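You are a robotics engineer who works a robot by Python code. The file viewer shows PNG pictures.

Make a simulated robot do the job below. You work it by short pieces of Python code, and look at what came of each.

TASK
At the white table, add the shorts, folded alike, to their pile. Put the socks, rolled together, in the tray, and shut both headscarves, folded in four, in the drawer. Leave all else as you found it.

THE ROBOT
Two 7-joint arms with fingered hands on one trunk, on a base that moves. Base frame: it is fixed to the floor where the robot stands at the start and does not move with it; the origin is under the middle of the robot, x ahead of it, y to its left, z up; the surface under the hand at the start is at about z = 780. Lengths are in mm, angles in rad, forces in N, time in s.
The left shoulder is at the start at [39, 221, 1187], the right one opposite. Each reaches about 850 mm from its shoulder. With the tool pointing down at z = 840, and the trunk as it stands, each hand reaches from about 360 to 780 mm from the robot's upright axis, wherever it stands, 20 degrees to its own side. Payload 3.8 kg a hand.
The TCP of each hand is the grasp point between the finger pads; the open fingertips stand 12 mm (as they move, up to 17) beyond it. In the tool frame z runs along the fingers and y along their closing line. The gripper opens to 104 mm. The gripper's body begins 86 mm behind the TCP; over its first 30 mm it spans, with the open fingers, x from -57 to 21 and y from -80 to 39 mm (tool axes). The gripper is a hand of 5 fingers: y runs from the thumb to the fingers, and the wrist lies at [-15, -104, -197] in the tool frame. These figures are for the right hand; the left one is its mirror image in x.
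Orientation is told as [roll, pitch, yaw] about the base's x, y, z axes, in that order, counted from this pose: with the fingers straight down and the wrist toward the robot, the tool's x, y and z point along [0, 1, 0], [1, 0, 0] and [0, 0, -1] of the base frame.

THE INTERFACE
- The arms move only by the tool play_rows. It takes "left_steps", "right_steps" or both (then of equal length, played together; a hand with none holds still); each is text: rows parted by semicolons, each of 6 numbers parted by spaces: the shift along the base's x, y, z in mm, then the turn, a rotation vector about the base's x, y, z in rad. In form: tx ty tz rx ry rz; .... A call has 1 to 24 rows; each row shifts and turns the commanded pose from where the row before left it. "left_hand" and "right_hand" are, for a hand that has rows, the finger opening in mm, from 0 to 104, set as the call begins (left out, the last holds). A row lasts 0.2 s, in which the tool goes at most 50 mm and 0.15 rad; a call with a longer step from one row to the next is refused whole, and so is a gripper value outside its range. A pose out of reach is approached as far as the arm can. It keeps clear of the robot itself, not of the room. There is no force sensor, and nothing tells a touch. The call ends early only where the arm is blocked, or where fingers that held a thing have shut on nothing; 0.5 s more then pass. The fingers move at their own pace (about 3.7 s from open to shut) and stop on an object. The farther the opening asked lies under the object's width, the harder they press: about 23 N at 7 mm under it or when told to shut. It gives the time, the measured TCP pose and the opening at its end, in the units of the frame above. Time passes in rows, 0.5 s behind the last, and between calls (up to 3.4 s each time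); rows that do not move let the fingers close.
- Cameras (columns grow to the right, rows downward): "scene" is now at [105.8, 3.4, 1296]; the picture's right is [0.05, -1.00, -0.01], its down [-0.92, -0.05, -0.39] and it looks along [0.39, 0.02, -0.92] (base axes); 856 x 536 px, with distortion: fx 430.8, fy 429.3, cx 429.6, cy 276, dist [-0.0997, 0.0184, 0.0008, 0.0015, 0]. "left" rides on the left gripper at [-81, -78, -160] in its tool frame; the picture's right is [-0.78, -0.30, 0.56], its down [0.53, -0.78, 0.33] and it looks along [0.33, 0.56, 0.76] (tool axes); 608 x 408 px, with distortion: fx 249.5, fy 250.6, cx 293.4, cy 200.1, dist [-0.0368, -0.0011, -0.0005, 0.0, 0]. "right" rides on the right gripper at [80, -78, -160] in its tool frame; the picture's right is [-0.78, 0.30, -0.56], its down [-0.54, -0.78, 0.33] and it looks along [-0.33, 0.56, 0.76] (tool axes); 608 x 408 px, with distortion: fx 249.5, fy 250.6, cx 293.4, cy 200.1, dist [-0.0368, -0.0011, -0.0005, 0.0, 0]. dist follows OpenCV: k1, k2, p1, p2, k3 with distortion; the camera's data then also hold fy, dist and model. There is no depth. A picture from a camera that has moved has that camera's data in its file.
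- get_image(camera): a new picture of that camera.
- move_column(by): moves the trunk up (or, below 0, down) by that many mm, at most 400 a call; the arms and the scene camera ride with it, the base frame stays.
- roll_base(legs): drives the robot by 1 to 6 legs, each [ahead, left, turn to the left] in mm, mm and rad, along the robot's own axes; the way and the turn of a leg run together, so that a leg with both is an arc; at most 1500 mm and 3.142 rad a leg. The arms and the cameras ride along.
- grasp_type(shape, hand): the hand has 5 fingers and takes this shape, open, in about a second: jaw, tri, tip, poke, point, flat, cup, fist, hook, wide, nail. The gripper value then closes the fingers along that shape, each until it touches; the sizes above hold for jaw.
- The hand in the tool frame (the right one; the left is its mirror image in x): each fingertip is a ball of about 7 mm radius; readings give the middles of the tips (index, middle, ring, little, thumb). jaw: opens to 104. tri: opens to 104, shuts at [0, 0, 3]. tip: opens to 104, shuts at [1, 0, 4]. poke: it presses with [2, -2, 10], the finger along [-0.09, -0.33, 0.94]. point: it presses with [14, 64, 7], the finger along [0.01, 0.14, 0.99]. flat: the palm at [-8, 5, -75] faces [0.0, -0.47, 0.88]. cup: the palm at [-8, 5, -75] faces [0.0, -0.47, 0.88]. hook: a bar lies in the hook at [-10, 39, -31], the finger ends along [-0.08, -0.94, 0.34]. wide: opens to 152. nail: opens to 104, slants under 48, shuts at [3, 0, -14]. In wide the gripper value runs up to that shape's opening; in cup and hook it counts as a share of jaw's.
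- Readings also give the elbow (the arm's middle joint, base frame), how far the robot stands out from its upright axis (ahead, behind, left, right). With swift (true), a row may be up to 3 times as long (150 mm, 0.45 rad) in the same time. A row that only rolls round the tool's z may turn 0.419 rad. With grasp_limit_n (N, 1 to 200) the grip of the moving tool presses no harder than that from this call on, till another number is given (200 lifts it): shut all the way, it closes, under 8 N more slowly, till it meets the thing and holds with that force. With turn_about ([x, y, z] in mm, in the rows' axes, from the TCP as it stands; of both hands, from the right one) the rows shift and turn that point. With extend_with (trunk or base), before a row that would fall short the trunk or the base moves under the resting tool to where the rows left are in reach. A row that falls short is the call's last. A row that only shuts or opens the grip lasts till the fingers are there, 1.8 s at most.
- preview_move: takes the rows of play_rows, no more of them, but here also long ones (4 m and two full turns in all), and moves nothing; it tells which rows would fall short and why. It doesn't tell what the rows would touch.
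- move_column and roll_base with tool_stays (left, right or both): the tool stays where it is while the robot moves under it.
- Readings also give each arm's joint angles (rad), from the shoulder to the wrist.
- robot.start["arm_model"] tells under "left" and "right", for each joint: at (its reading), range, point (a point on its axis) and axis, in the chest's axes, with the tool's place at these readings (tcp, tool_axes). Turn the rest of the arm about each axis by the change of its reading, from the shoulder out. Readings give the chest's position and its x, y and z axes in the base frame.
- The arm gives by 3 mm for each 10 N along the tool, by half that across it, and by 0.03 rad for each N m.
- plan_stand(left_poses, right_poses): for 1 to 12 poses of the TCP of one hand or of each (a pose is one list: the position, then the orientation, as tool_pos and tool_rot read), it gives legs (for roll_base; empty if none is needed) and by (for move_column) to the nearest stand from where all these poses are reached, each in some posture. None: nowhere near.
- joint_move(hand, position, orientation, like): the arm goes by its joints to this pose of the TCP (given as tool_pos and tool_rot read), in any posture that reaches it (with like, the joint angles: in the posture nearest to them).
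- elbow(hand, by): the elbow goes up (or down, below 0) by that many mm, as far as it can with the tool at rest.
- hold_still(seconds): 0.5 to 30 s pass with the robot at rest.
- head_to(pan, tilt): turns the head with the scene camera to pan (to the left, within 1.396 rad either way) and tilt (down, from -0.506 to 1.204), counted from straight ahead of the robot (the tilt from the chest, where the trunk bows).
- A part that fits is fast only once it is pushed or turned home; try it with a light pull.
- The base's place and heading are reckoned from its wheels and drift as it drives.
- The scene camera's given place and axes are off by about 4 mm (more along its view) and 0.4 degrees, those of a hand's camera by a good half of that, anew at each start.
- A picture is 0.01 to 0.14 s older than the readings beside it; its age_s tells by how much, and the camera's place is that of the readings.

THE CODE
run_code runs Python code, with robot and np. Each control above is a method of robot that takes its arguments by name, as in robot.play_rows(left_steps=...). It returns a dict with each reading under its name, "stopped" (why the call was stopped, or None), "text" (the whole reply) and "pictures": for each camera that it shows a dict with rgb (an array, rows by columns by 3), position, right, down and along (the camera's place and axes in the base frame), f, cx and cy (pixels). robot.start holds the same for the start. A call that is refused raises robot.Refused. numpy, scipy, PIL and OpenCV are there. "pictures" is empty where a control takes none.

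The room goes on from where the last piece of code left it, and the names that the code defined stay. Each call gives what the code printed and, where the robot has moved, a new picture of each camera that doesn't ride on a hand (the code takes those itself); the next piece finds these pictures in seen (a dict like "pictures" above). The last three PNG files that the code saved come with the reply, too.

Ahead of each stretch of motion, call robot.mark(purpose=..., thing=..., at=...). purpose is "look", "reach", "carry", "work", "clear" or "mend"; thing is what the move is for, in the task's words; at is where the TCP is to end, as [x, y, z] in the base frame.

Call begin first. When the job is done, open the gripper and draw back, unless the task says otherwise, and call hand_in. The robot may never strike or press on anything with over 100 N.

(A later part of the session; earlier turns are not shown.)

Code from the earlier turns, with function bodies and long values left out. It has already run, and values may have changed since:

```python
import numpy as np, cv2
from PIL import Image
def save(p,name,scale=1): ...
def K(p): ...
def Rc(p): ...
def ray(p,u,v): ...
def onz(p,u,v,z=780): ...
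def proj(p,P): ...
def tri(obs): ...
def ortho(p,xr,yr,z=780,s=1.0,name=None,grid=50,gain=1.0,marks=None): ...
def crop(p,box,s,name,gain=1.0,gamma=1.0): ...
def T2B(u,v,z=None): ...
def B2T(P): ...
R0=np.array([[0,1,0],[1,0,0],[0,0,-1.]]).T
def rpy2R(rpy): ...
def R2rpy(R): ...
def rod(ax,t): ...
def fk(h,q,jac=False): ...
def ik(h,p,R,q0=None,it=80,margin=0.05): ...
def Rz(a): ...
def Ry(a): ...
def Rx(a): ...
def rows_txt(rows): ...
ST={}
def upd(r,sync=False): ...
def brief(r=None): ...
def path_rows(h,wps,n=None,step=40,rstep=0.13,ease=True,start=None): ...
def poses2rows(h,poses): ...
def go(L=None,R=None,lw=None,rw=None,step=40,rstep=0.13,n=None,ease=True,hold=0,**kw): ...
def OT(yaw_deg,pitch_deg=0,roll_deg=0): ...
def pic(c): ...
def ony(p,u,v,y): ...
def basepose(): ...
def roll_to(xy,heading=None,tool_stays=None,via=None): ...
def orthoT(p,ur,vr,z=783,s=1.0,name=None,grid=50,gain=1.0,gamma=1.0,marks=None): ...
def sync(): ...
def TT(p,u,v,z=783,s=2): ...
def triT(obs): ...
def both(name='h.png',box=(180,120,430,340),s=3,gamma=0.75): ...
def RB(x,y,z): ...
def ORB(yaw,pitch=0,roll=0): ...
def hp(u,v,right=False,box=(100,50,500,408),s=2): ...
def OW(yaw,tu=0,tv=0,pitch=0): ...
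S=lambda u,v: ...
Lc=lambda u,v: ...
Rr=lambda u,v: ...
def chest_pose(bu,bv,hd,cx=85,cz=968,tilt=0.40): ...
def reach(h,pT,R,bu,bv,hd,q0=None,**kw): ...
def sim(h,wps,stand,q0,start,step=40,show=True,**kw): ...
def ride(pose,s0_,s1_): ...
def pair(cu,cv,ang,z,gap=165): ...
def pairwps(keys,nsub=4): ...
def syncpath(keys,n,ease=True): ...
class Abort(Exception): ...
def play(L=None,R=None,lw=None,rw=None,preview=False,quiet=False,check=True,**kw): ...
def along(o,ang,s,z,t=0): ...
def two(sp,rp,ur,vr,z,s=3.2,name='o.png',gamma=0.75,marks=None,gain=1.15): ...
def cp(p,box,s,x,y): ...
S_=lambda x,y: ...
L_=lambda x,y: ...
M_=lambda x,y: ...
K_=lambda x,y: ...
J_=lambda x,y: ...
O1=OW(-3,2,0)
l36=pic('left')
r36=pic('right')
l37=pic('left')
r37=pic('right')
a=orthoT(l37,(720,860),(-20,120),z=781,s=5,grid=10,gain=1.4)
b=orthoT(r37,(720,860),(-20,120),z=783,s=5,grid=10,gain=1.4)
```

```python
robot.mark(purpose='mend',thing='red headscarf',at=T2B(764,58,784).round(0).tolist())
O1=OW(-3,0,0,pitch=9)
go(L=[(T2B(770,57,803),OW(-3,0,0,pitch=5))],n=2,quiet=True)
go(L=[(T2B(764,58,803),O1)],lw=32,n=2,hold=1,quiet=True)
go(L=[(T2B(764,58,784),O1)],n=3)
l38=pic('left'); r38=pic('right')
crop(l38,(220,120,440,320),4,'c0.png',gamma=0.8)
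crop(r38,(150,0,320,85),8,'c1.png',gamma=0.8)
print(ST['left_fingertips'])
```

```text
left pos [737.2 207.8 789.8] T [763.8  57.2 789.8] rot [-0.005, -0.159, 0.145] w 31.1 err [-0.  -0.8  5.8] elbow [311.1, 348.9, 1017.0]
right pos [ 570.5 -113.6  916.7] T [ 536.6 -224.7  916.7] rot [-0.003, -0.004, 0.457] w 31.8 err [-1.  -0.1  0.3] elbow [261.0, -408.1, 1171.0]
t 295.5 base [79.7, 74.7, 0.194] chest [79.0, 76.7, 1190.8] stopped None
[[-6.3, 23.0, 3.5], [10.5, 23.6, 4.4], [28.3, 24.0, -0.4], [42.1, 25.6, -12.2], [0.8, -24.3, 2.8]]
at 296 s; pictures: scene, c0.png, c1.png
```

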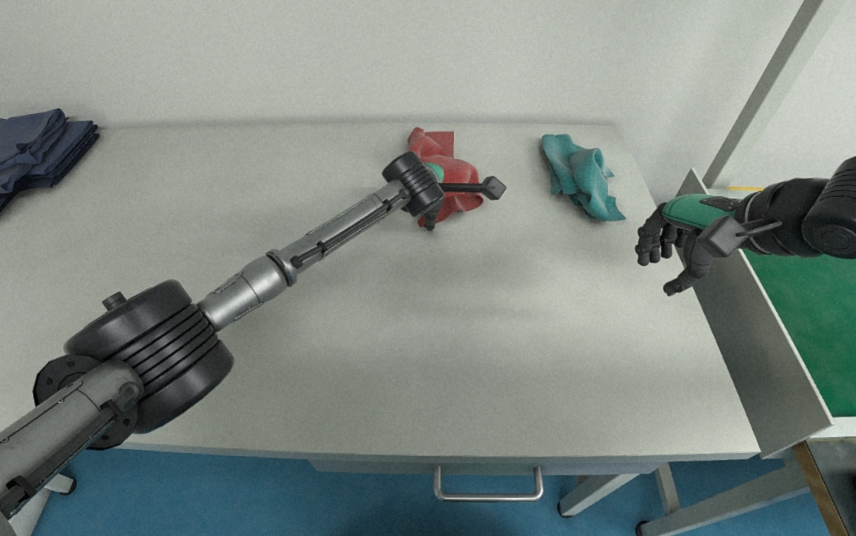

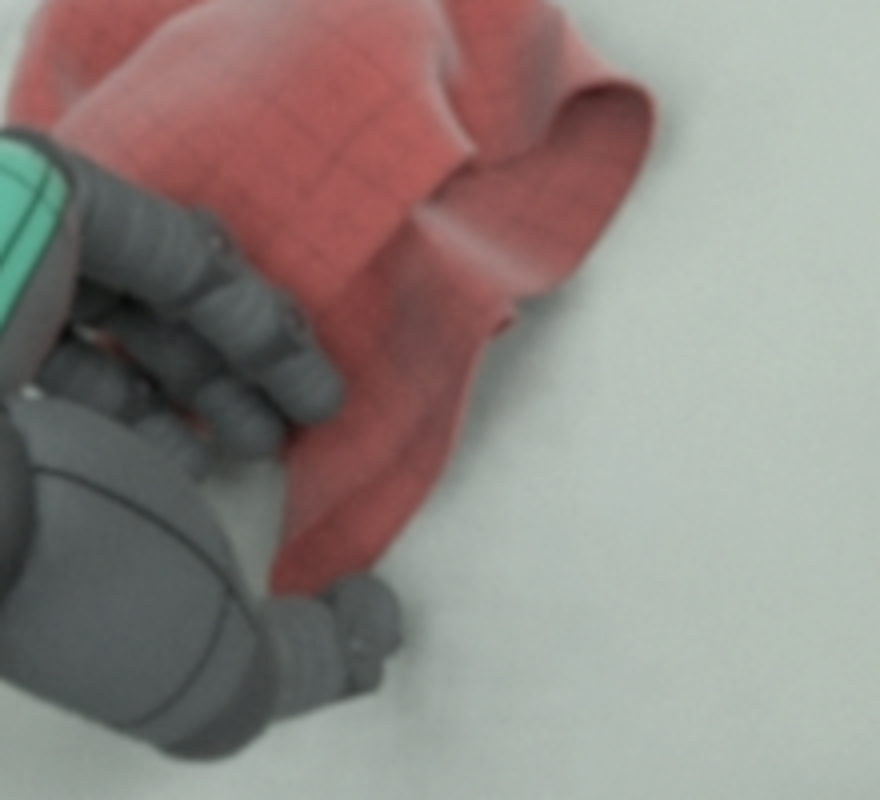

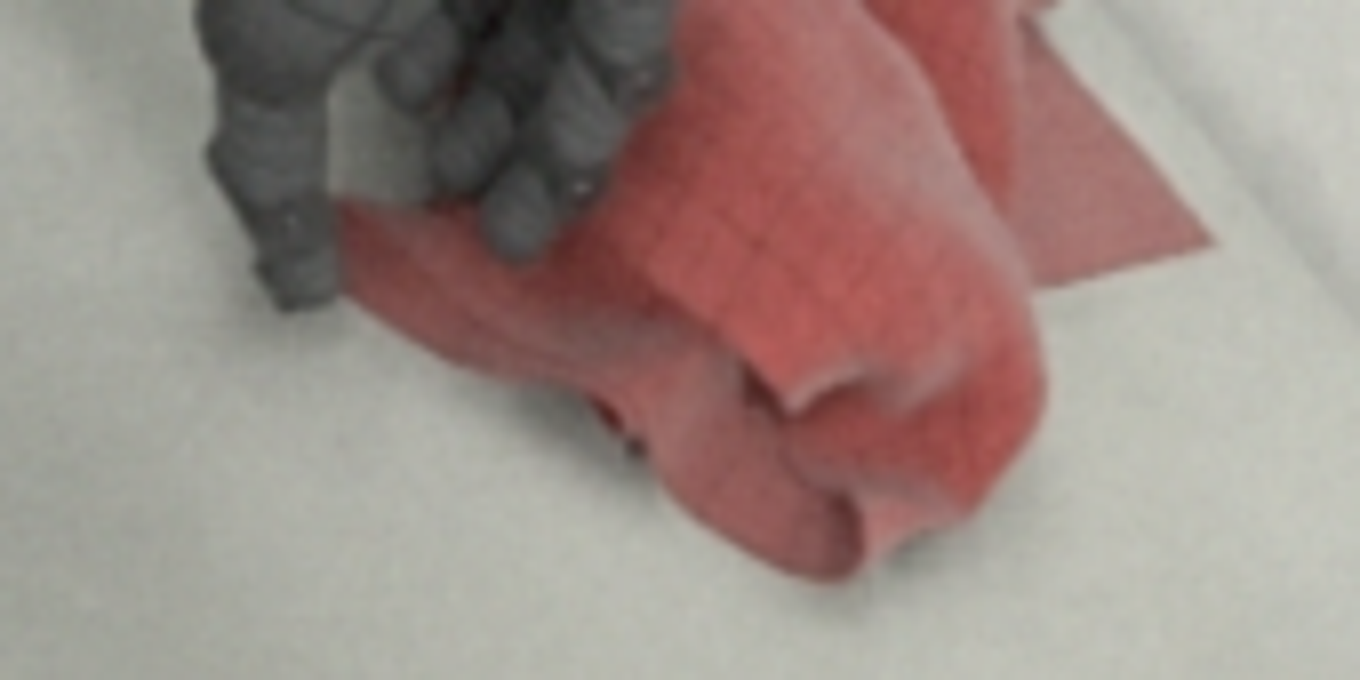

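```python
go(L=[(T2B(765,58,785),OW(-3,0,0,pitch=8))],lw=0,n=2,hold=6)
l39=pic('left'); r39=pic('right')
crop(l39,(220,120,440,320),4,'c0.png',gamma=0.8)
crop(r39,(150,0,320,85),8,'c1.png',gamma=0.8)
print(ST['left_fingertips'])
```

```text
left pos [738.4 207.4 788. ] T [764.9  56.6 788. ] rot [-0.005, -0.145, 0.142] w 0.0 err [ 0.2 -1.4  3. ] elbow [313.0, 347.0, 1018.8]
right pos [ 570.9 -113.8  916.5] T [ 536.9 -225.   916.5] rot [-0.003, -0.002, 0.457] w 31.8 err [-0.6 -0.3  0.1] elbow [261.0, -408.1, 1171.0]
t 297.6 base [79.8, 74.7, 0.194] chest [79.7, 76.8, 1190.3] stopped None
[[-5.9, 1.3, 4.0], [11.2, -0.7, 4.5], [27.8, -0.6, 1.3], [43.4, 2.0, -12.0], [1.2, -6.4, 3.5]]
at 298 s; pictures: scene, c0.png, c1.png
```

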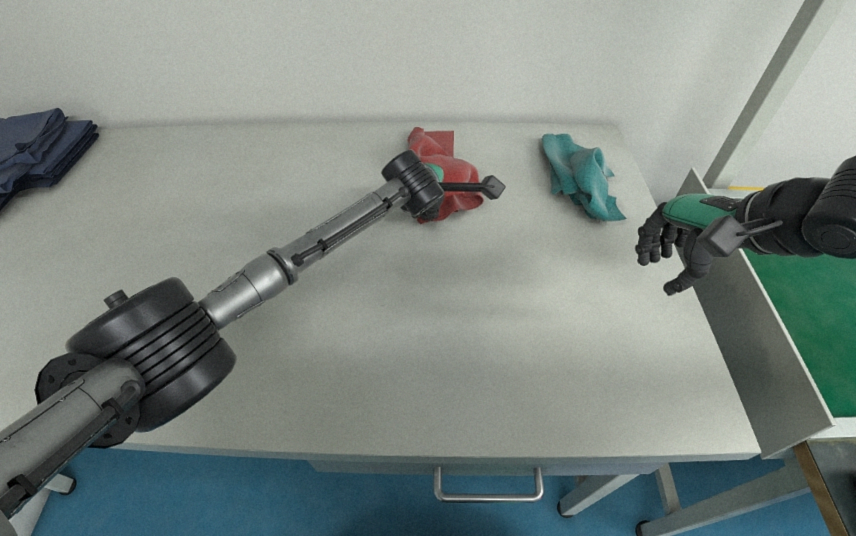

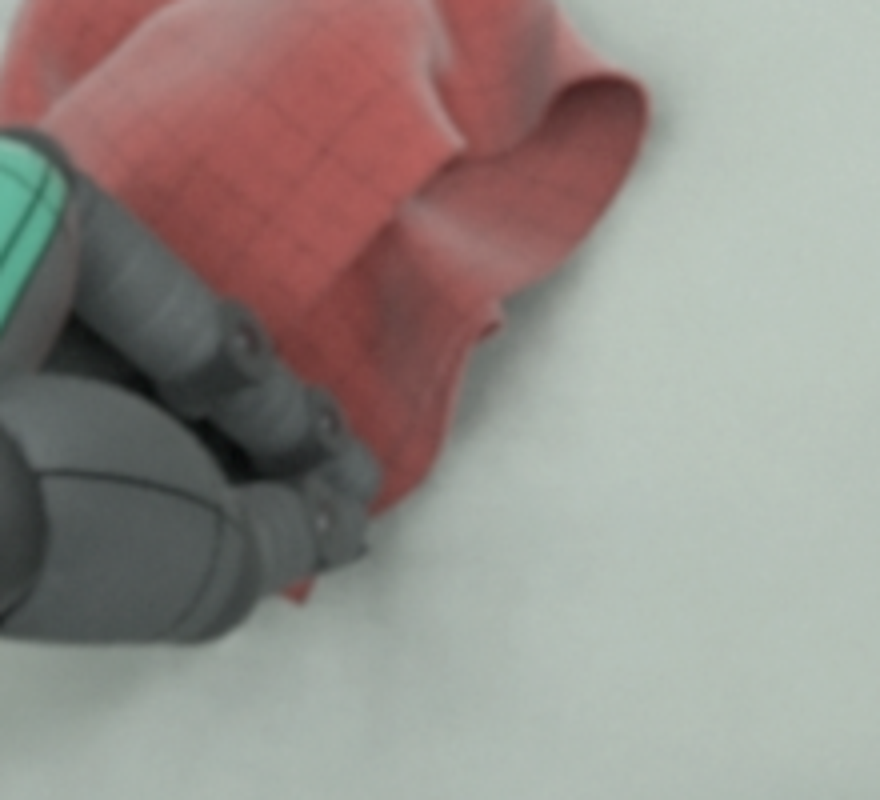

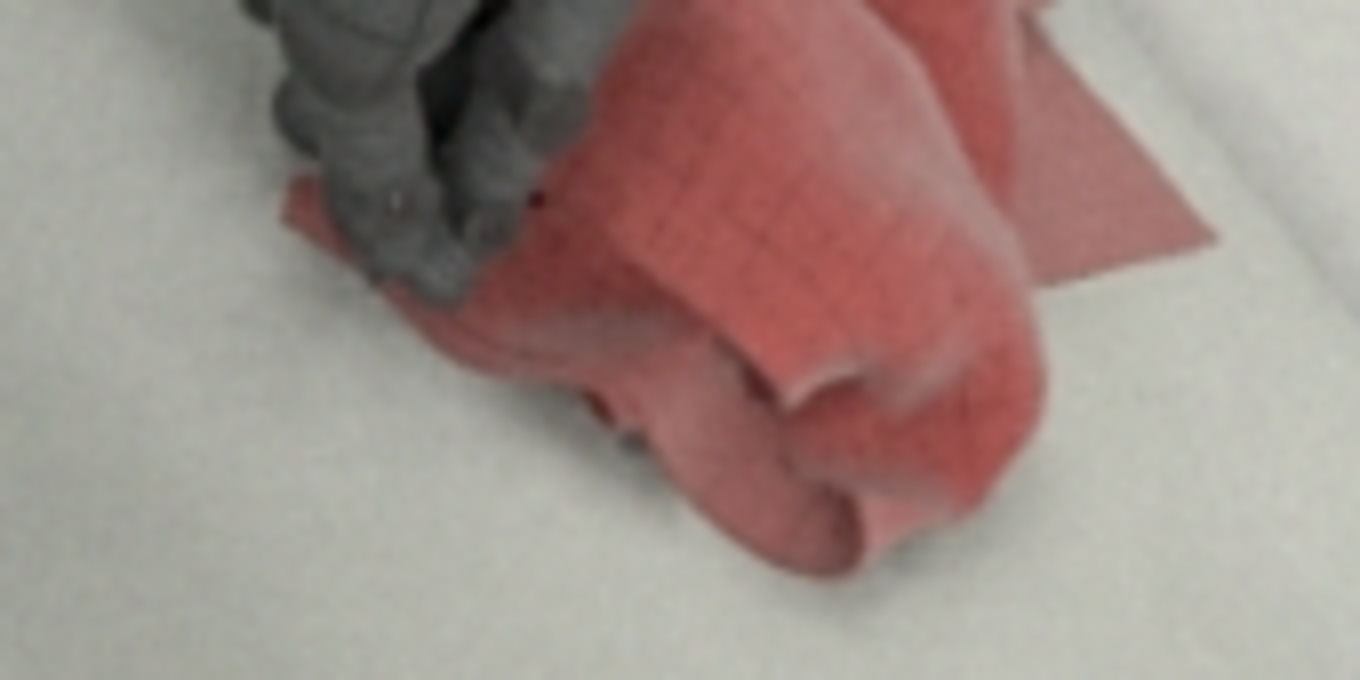

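```python
go(L=[(T2B(762,58,812),OW(-3,0,0,pitch=5))],n=3)
l40=pic('left'); r40=pic('right')
crop(l40,(220,120,440,320),4,'c0.png',gamma=0.8)
crop(r40,(150,0,320,85),8,'c1.png',gamma=0.8)
print(ST['left_fingertips'])
```

```text
left pos [735.6 209.1 812.4] T [762.5  58.8 812.4] rot [0.002, -0.091, 0.145] w 0.0 err [0.3 0.9 0.4] elbow [318.0, 351.1, 1028.0]
right pos [ 571.3 -113.5  916.4] T [ 537.4 -224.7  916.4] rot [-0.003, -0.002, 0.457] w 31.8 err [-0.2  0.   0. ] elbow [261.0, -408.1, 1171.0]
t 301.2 base [79.8, 74.7, 0.194] chest [80.5, 77.1, 1190.7] stopped None
[[-6.6, 4.8, 5.4], [11.2, 1.1, 2.7], [27.2, 1.8, 1.3], [42.1, 5.6, -12.7], [-0.1, -3.9, 2.5]]
at 301 s; pictures: scene, c0.png, c1.png
```

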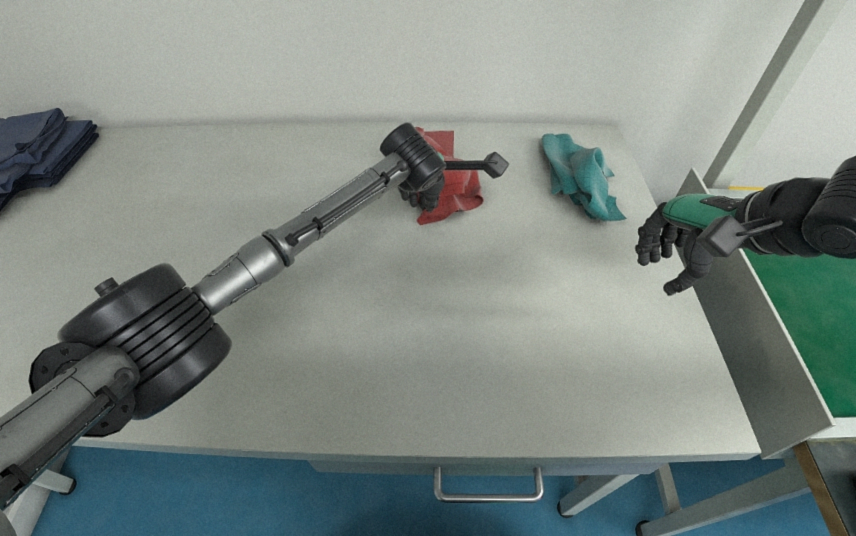

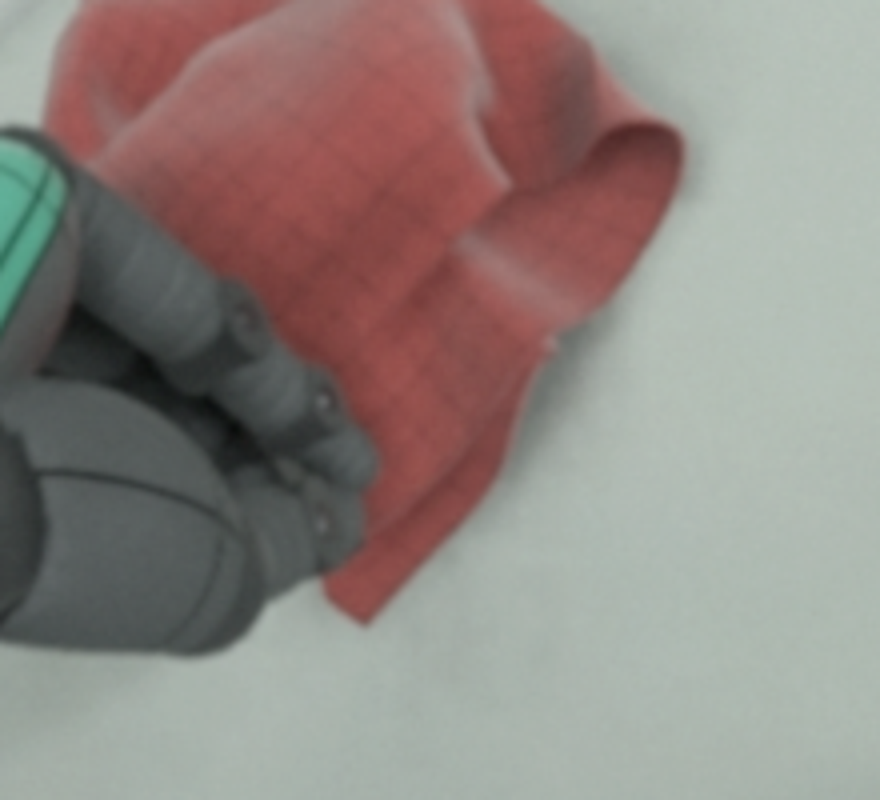

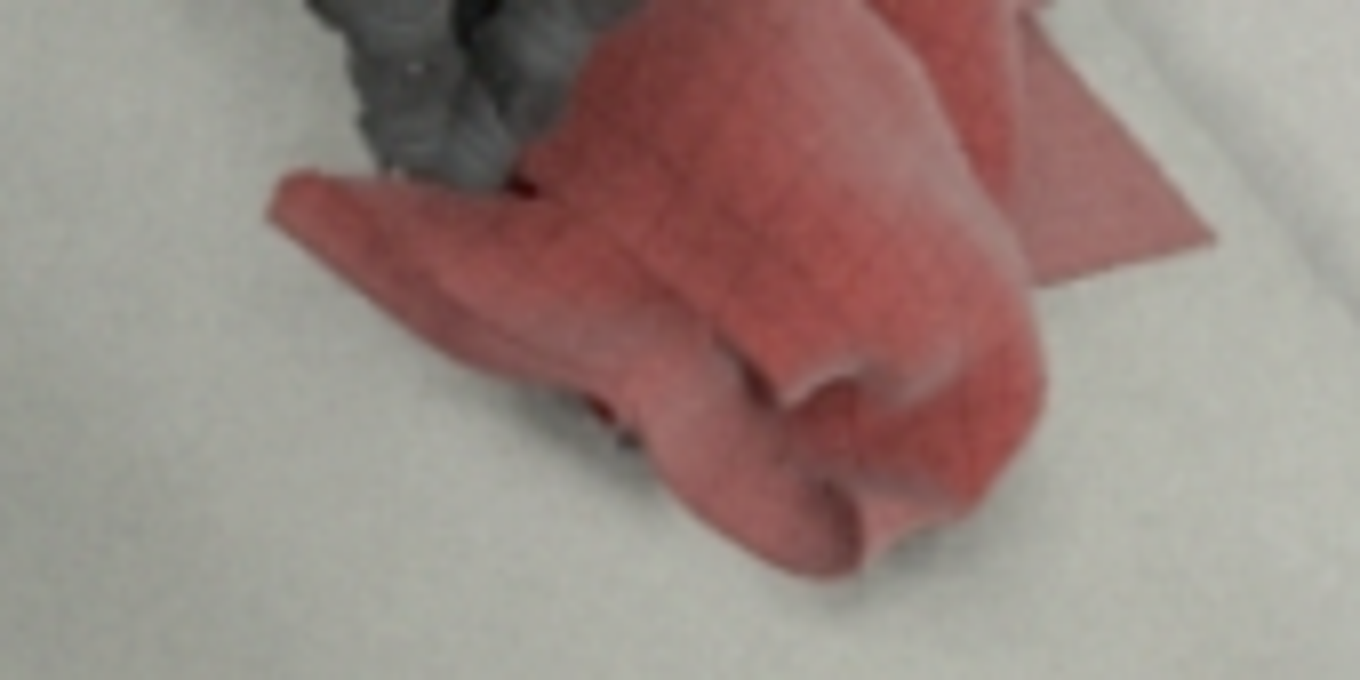

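```python
a=orthoT(l40,(720,860),(-20,120),z=781,s=5,grid=10,gain=1.4); b=orthoT(r40,(720,860),(-20,120),z=783,s=5,grid=10,gain=1.4)
c=orthoT(l40,(720,860),(-20,120),z=800,s=5,grid=10,gain=1.4); d=orthoT(r40,(720,860),(-20,120),z=802,s=5,grid=10,gain=1.4)
Image.fromarray(np.vstack([np.hstack([a,b]),np.hstack([c,d])])).save('o.png')
print(robot.start['text'][:3000])
```

```text
time: 0.0
left_tool_pos: [363.8, 279.3, 886.7]
left_tool_rot: [0.005, 0.005, -0.007]
left_gripper_width: 103.6
left_shape: jaw
left_fingertips: [[-5.4, 58.2, 3.4], [11.0, 59.0, 4.0], [28.3, 60.0, 0.7], [42.9, 56.9, -19.8], [-0.3, -58.9, 2.4]]
left_joint angles: [-0.274, 0.501, 0.23, 2.498, 0.457, -1.478, 0.26]
left_elbow: [-27.1, 367.1, 941.0]
right_tool_pos: [577.0, -156.4, 880.4]
right_tool_rot: [-0.003, 0.0, -0.005]
right_gripper_width: 103.6
right_shape: jaw
right_fingertips: [[5.1, 58.5, 2.6], [-10.9, 59.0, 4.9], [-27.7, 59.0, -0.3], [-44.1, 57.4, -19.6], [0.2, -58.3, 2.8]]
right_joint angles: [0.564, 0.234, -0.333, 1.721, 0.154, -1.473, 0.361]
right_elbow: [192.0, -280.0, 944.0]
trunk travel left (down, up): [-263.0, 194.0]
robot x, y, heading: [-1.2, 0.6, -0.003]
stands out: [650.0, 320.0, 440.0, 340.0]
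chest position: [-0.9, 0.1, 1191.0]
chest axes: [[0.995, 0.0, -0.0997], [0.0, 1.0, 0.0], [0.0997, 0.0, 0.995]]
head pan, tilt: [0.052, 1.068]
at 301 s; pictures: o.png
```

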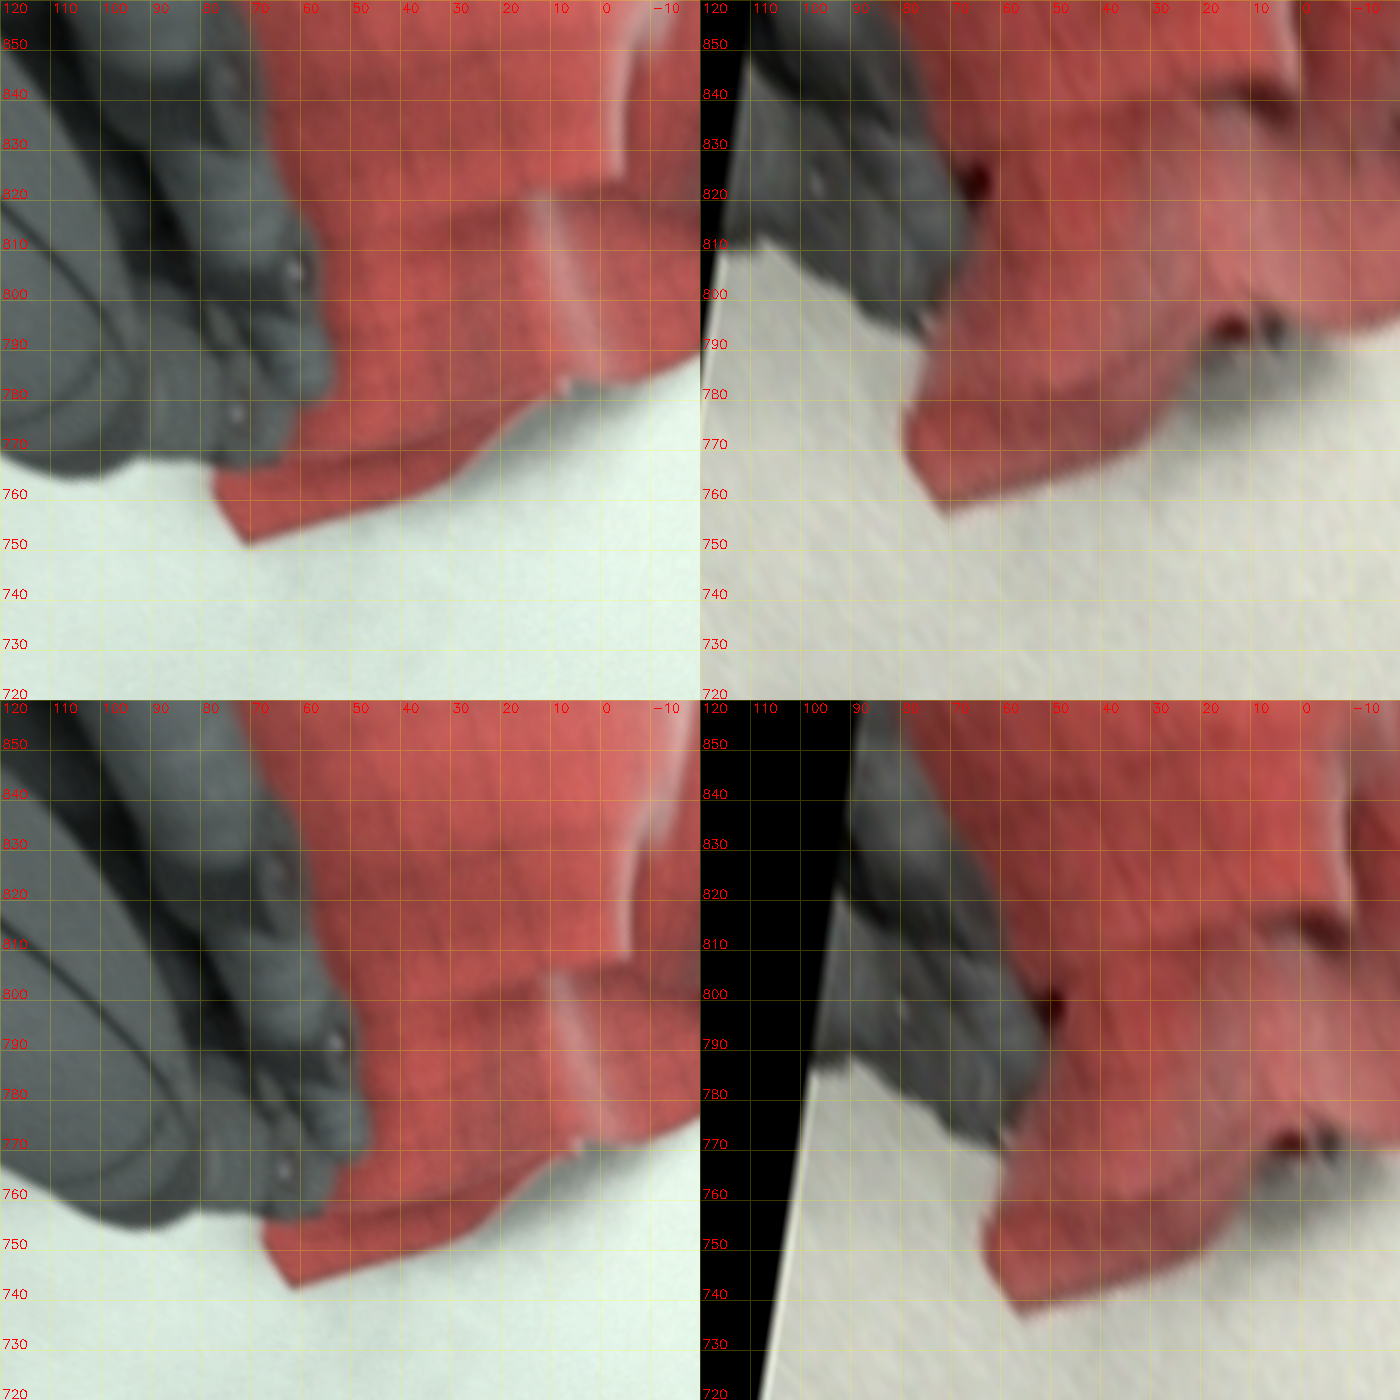

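```python
O1=OW(-52,0,0,pitch=4.5)
wp=[(T2B(773,50,815),O1),(T2B(774,48,785),O1)]
go(L=wp,preview=True,step=20)
```

```text
left hand would fall short: row 10 (row 10: the arm is stretched; short by 10.0 mm and 0.0 rad; the last pose is in reach with the trunk moved by -100.0 mm; with extend_with the robot looks for a place from which the rows are in reach)
at 301 s; pictures: scene
```

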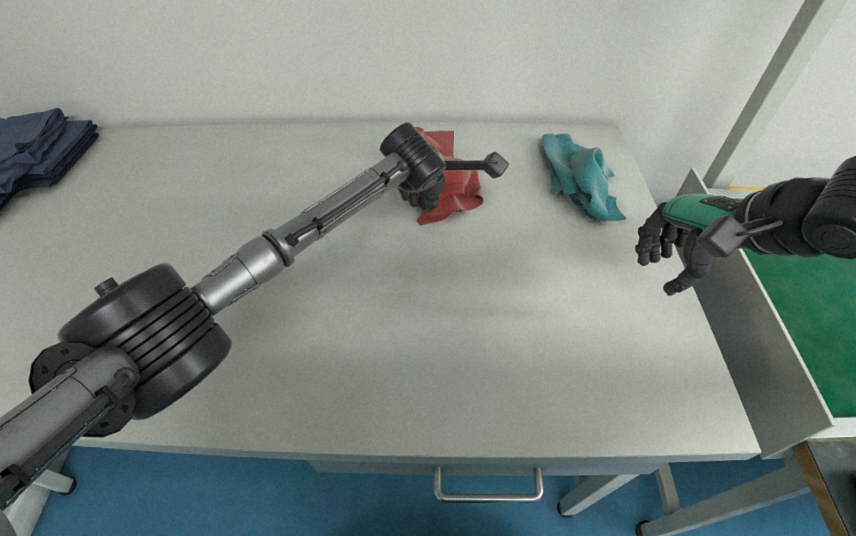

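```python
O1=OT(-52,4.5,7)
robot.mark(purpose='mend',thing='red headscarf',at=T2B(774,48,785).round(0).tolist())
go(L=[(T2B(772,50,814),O1)],lw=40,step=20,quiet=True)
go(L=[(T2B(774,48,784.5),O1)],n=4)
l41=pic('left'); r41=pic('right')
crop(l41,(220,120,440,320),4,'c0.png',gamma=0.8)
crop(r41,(150,0,320,85),8,'c1.png',gamma=0.8)
def tipsT(h):
    p=np.array(ST[h+'_tool_pos']); from scipy.spatial.transform import Rotation as Ro
    R=Ro.from_euler('xyz',ST[h+'_tool_rot']).as_matrix()@R0
    return B2T(np.array(ST[h+'_fingertips'])@R.T+p).round(1)
print(tipsT('left'))
```

```text
left pos [748.6 202.1 789.1] T [773.8  49.3 789.1] rot [0.119, -0.078, -0.709] w 40.2 err [-0.4  1.3  4.6] elbow [337.9, 332.2, 1056.0]
right pos [ 570.7 -113.7  916.8] T [ 536.7 -224.8  916.8] rot [-0.003, -0.004, 0.457] w 31.8 err [-0.8 -0.2  0.4] elbow [261.0, -408.1, 1171.0]
t 305.4 base [79.7, 74.7, 0.194] chest [79.3, 77.0, 1189.7] stopped None
[[786.9  24.8 787.1]
 [799.7  35.6 788.6]
 [813.1  44.6 793.4]
 [824.1  52.3 808.3]
 [756.   72.4 783.7]]
at 305 s; pictures: scene, c0.png, c1.png
```

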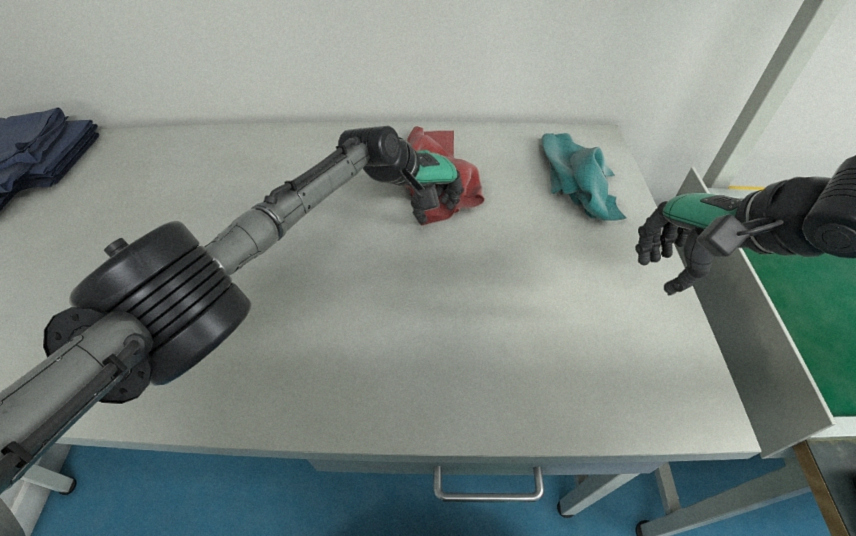

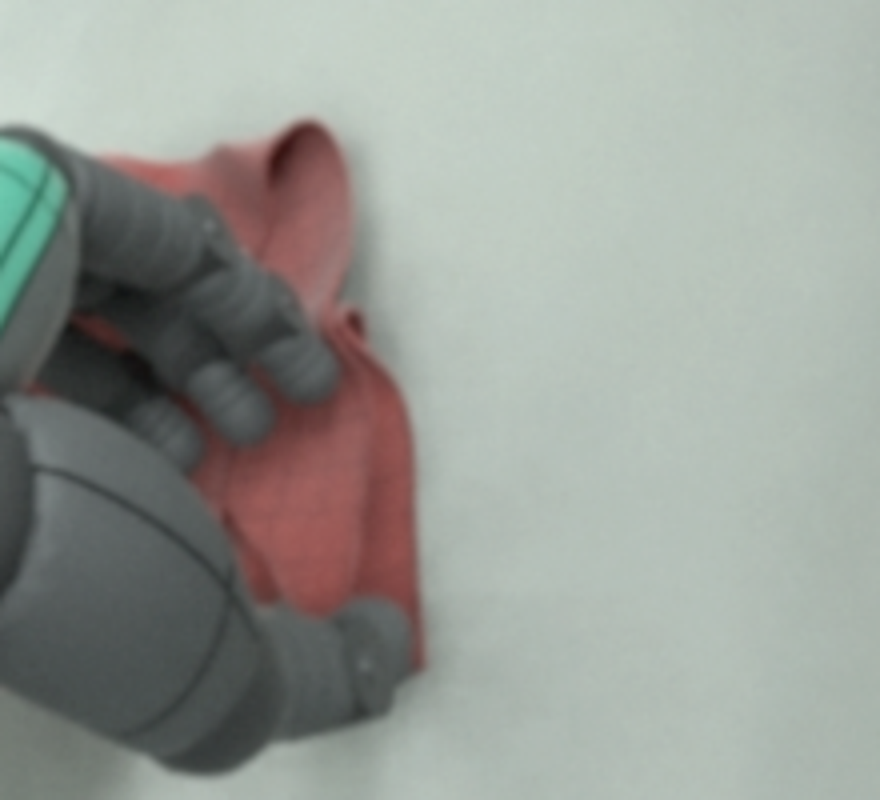

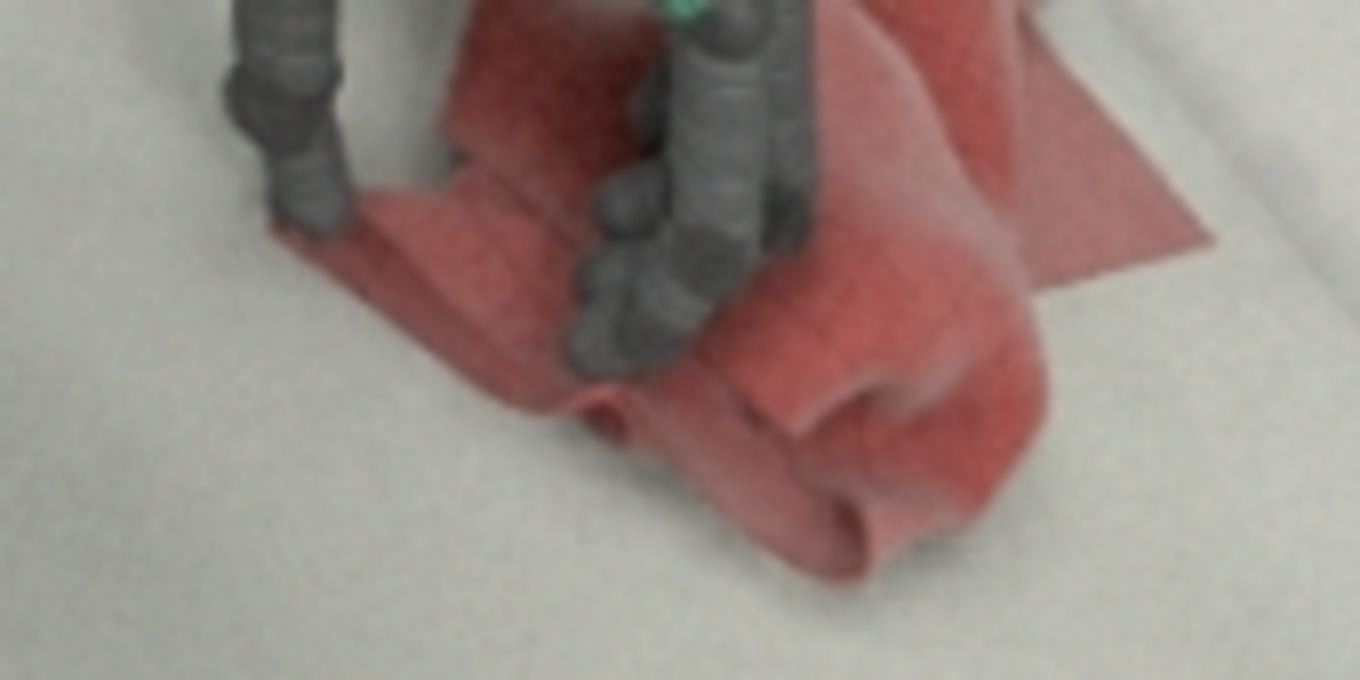

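```python
O1=OT(-52,3,6)
go(L=[(T2B(773,49,785),O1)],lw=0,n=2,hold=7)
l42=pic('left'); r42=pic('right')
crop(l42,(220,120,440,320),4,'c0.png',gamma=0.8)
crop(r42,(150,0,320,85),8,'c1.png',gamma=0.8)
print(tipsT('left'))
```

```text
left pos [748.1 201.9 788.7] T [773.3  49.3 788.7] rot [0.105, -0.059, -0.707] w 0.0 err [0.2 0.3 3.7] elbow [342.0, 325.0, 1061.1]
right pos [ 570.9 -113.7  916.8] T [ 536.9 -224.9  916.8] rot [-0.003, -0.004, 0.457] w 31.8 err [-0.6 -0.2  0.4] elbow [261.0, -408.1, 1171.0]
t 307.8 base [79.8, 74.7, 0.194] chest [79.7, 76.9, 1189.6] stopped None
[[772.3  43.5 783.9]
 [783.8  53.1 787. ]
 [794.2  65.6 790.6]
 [805.8  74.1 805. ]
 [770.8  54.9 784.7]]
at 308 s; pictures: scene, c0.png, c1.png
```

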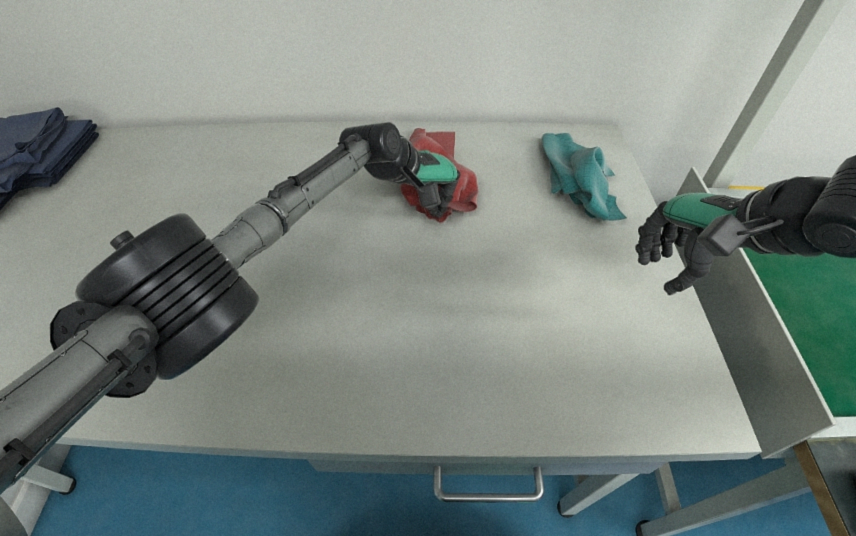

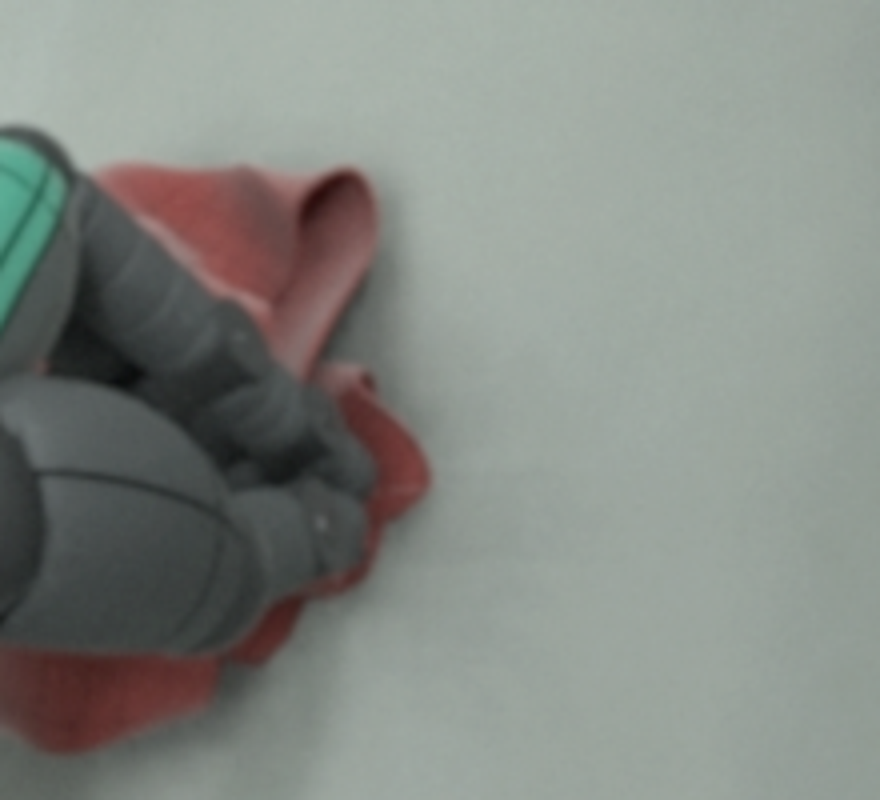

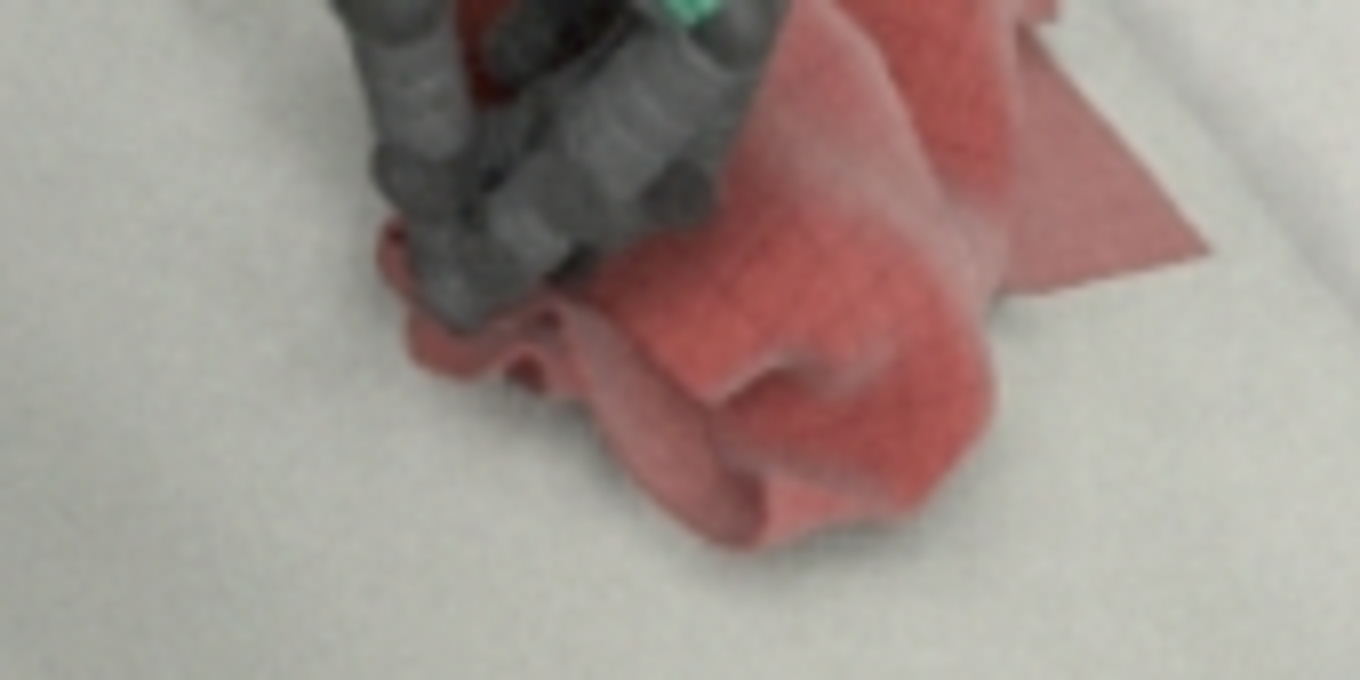

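```python
robot.mark(purpose='work',thing='red headscarf',at=T2B(730,70,860).round(0).tolist())
go(L=[(T2B(768,51,810),O1),(T2B(730,70,860),OT(-45,5,3))],step=25)
l43=pic('left'); r43=pic('right')
crop(l43,(180,60,480,360),3.5,'c0.png',gamma=0.8)
crop(r43,(100,0,340,110),6,'c1.png',gamma=0.8)
```

```text
left pos [701.5 214.5 860.6] T [730.1  70.9 860.6] rot [0.052, -0.087, -0.588] w 0.0 err [-0.   0.9  0.6] elbow [304.1, 424.1, 1046.1]
right pos [ 571.5 -113.5  916.4] T [ 537.6 -224.8  916.4] rot [-0.003, -0.002, 0.457] w 31.8 err [0. 0. 0.] elbow [261.0, -408.1, 1171.0]
t 310.3 base [79.8, 74.7, 0.194] chest [80.7, 76.8, 1190.4] stopped None
at 310 s; pictures: scene, c0.png, c1.png
```

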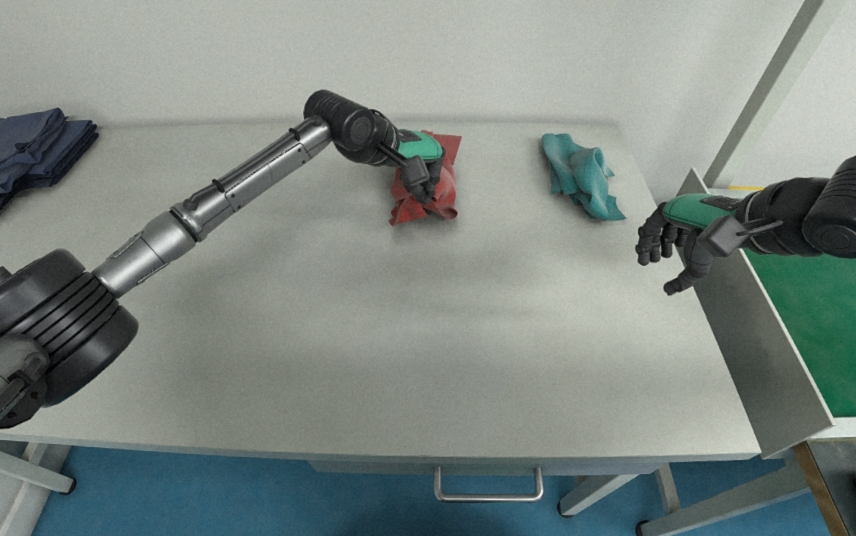

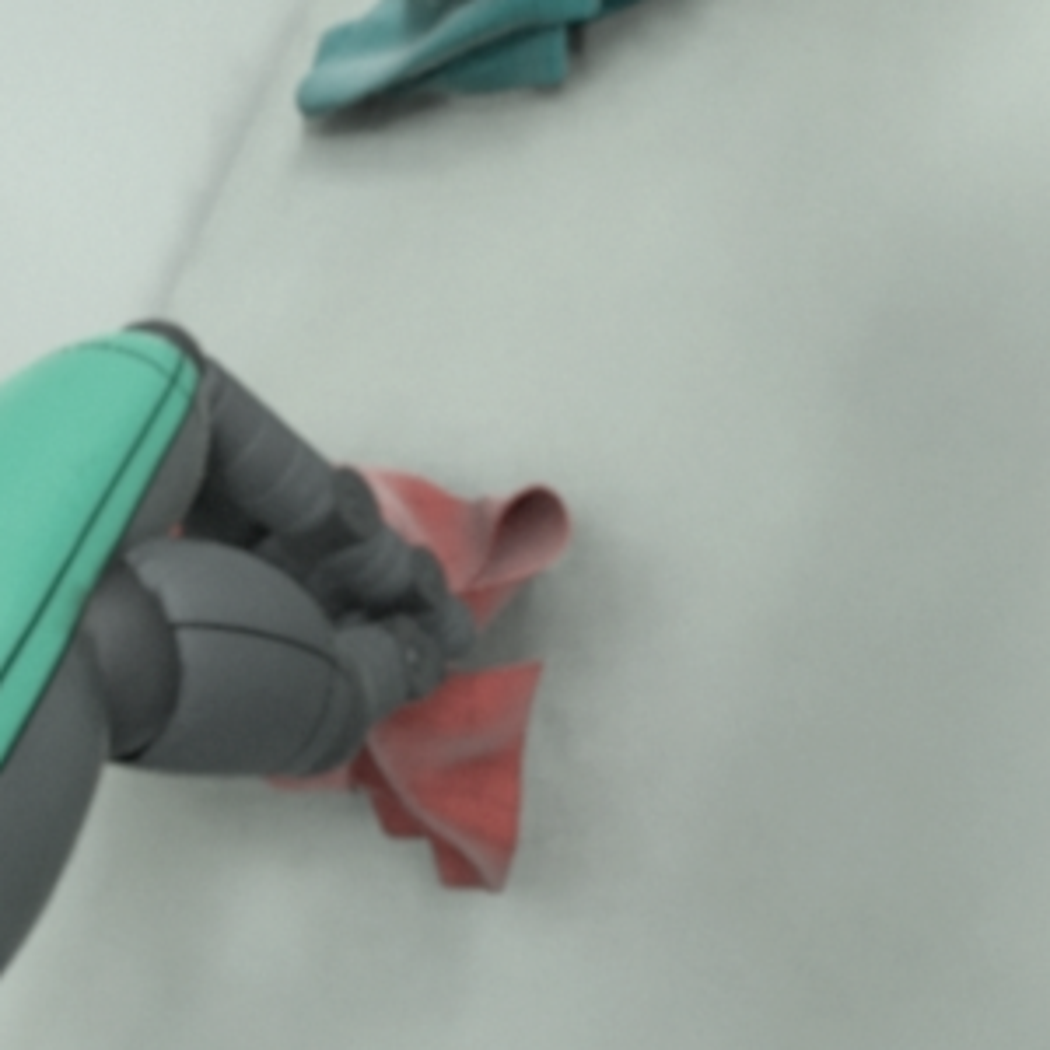

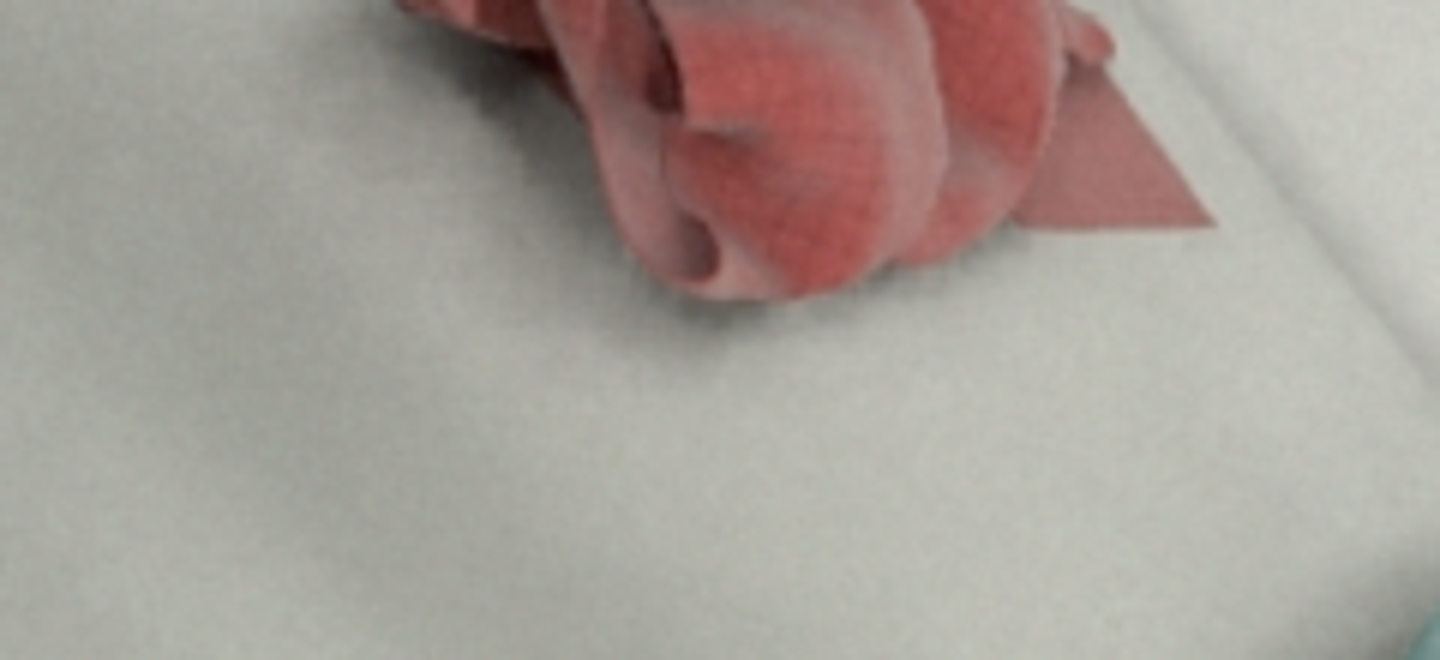

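```python
robot.mark(purpose='work',thing='red headscarf',at=T2B(660,130,1180).round(0).tolist())
go(L=[(T2B(690,100,1000),OT(-40,20,0)),(T2B(660,130,1180),OT(-35,45,0))],step=40)
s44=pic('scene'); l44=pic('left'); r44=pic('right')
save(s44,'s.png',2); save(r44,'r.png',2); save(l44,'l.png',2)
```

```text
left pos [ 620.8  259.6 1181. ] T [ 660.   131.1 1181. ] rot [0.002, -0.784, -0.417] w 0.0 err [-0.2  1.1  1. ] elbow [214.0, 534.9, 1073.1]
right pos [ 571.4 -113.4  916.3] T [ 537.5 -224.7  916.3] rot [-0.003, -0.002, 0.457] w 31.8 err [-0.1  0.1 -0.1] elbow [261.0, -408.1, 1171.0]
t 312.9 base [79.8, 74.7, 0.194] chest [80.7, 77.0, 1190.4] stopped None
at 313 s; pictures: scene, s.png, r.png, l.png
```

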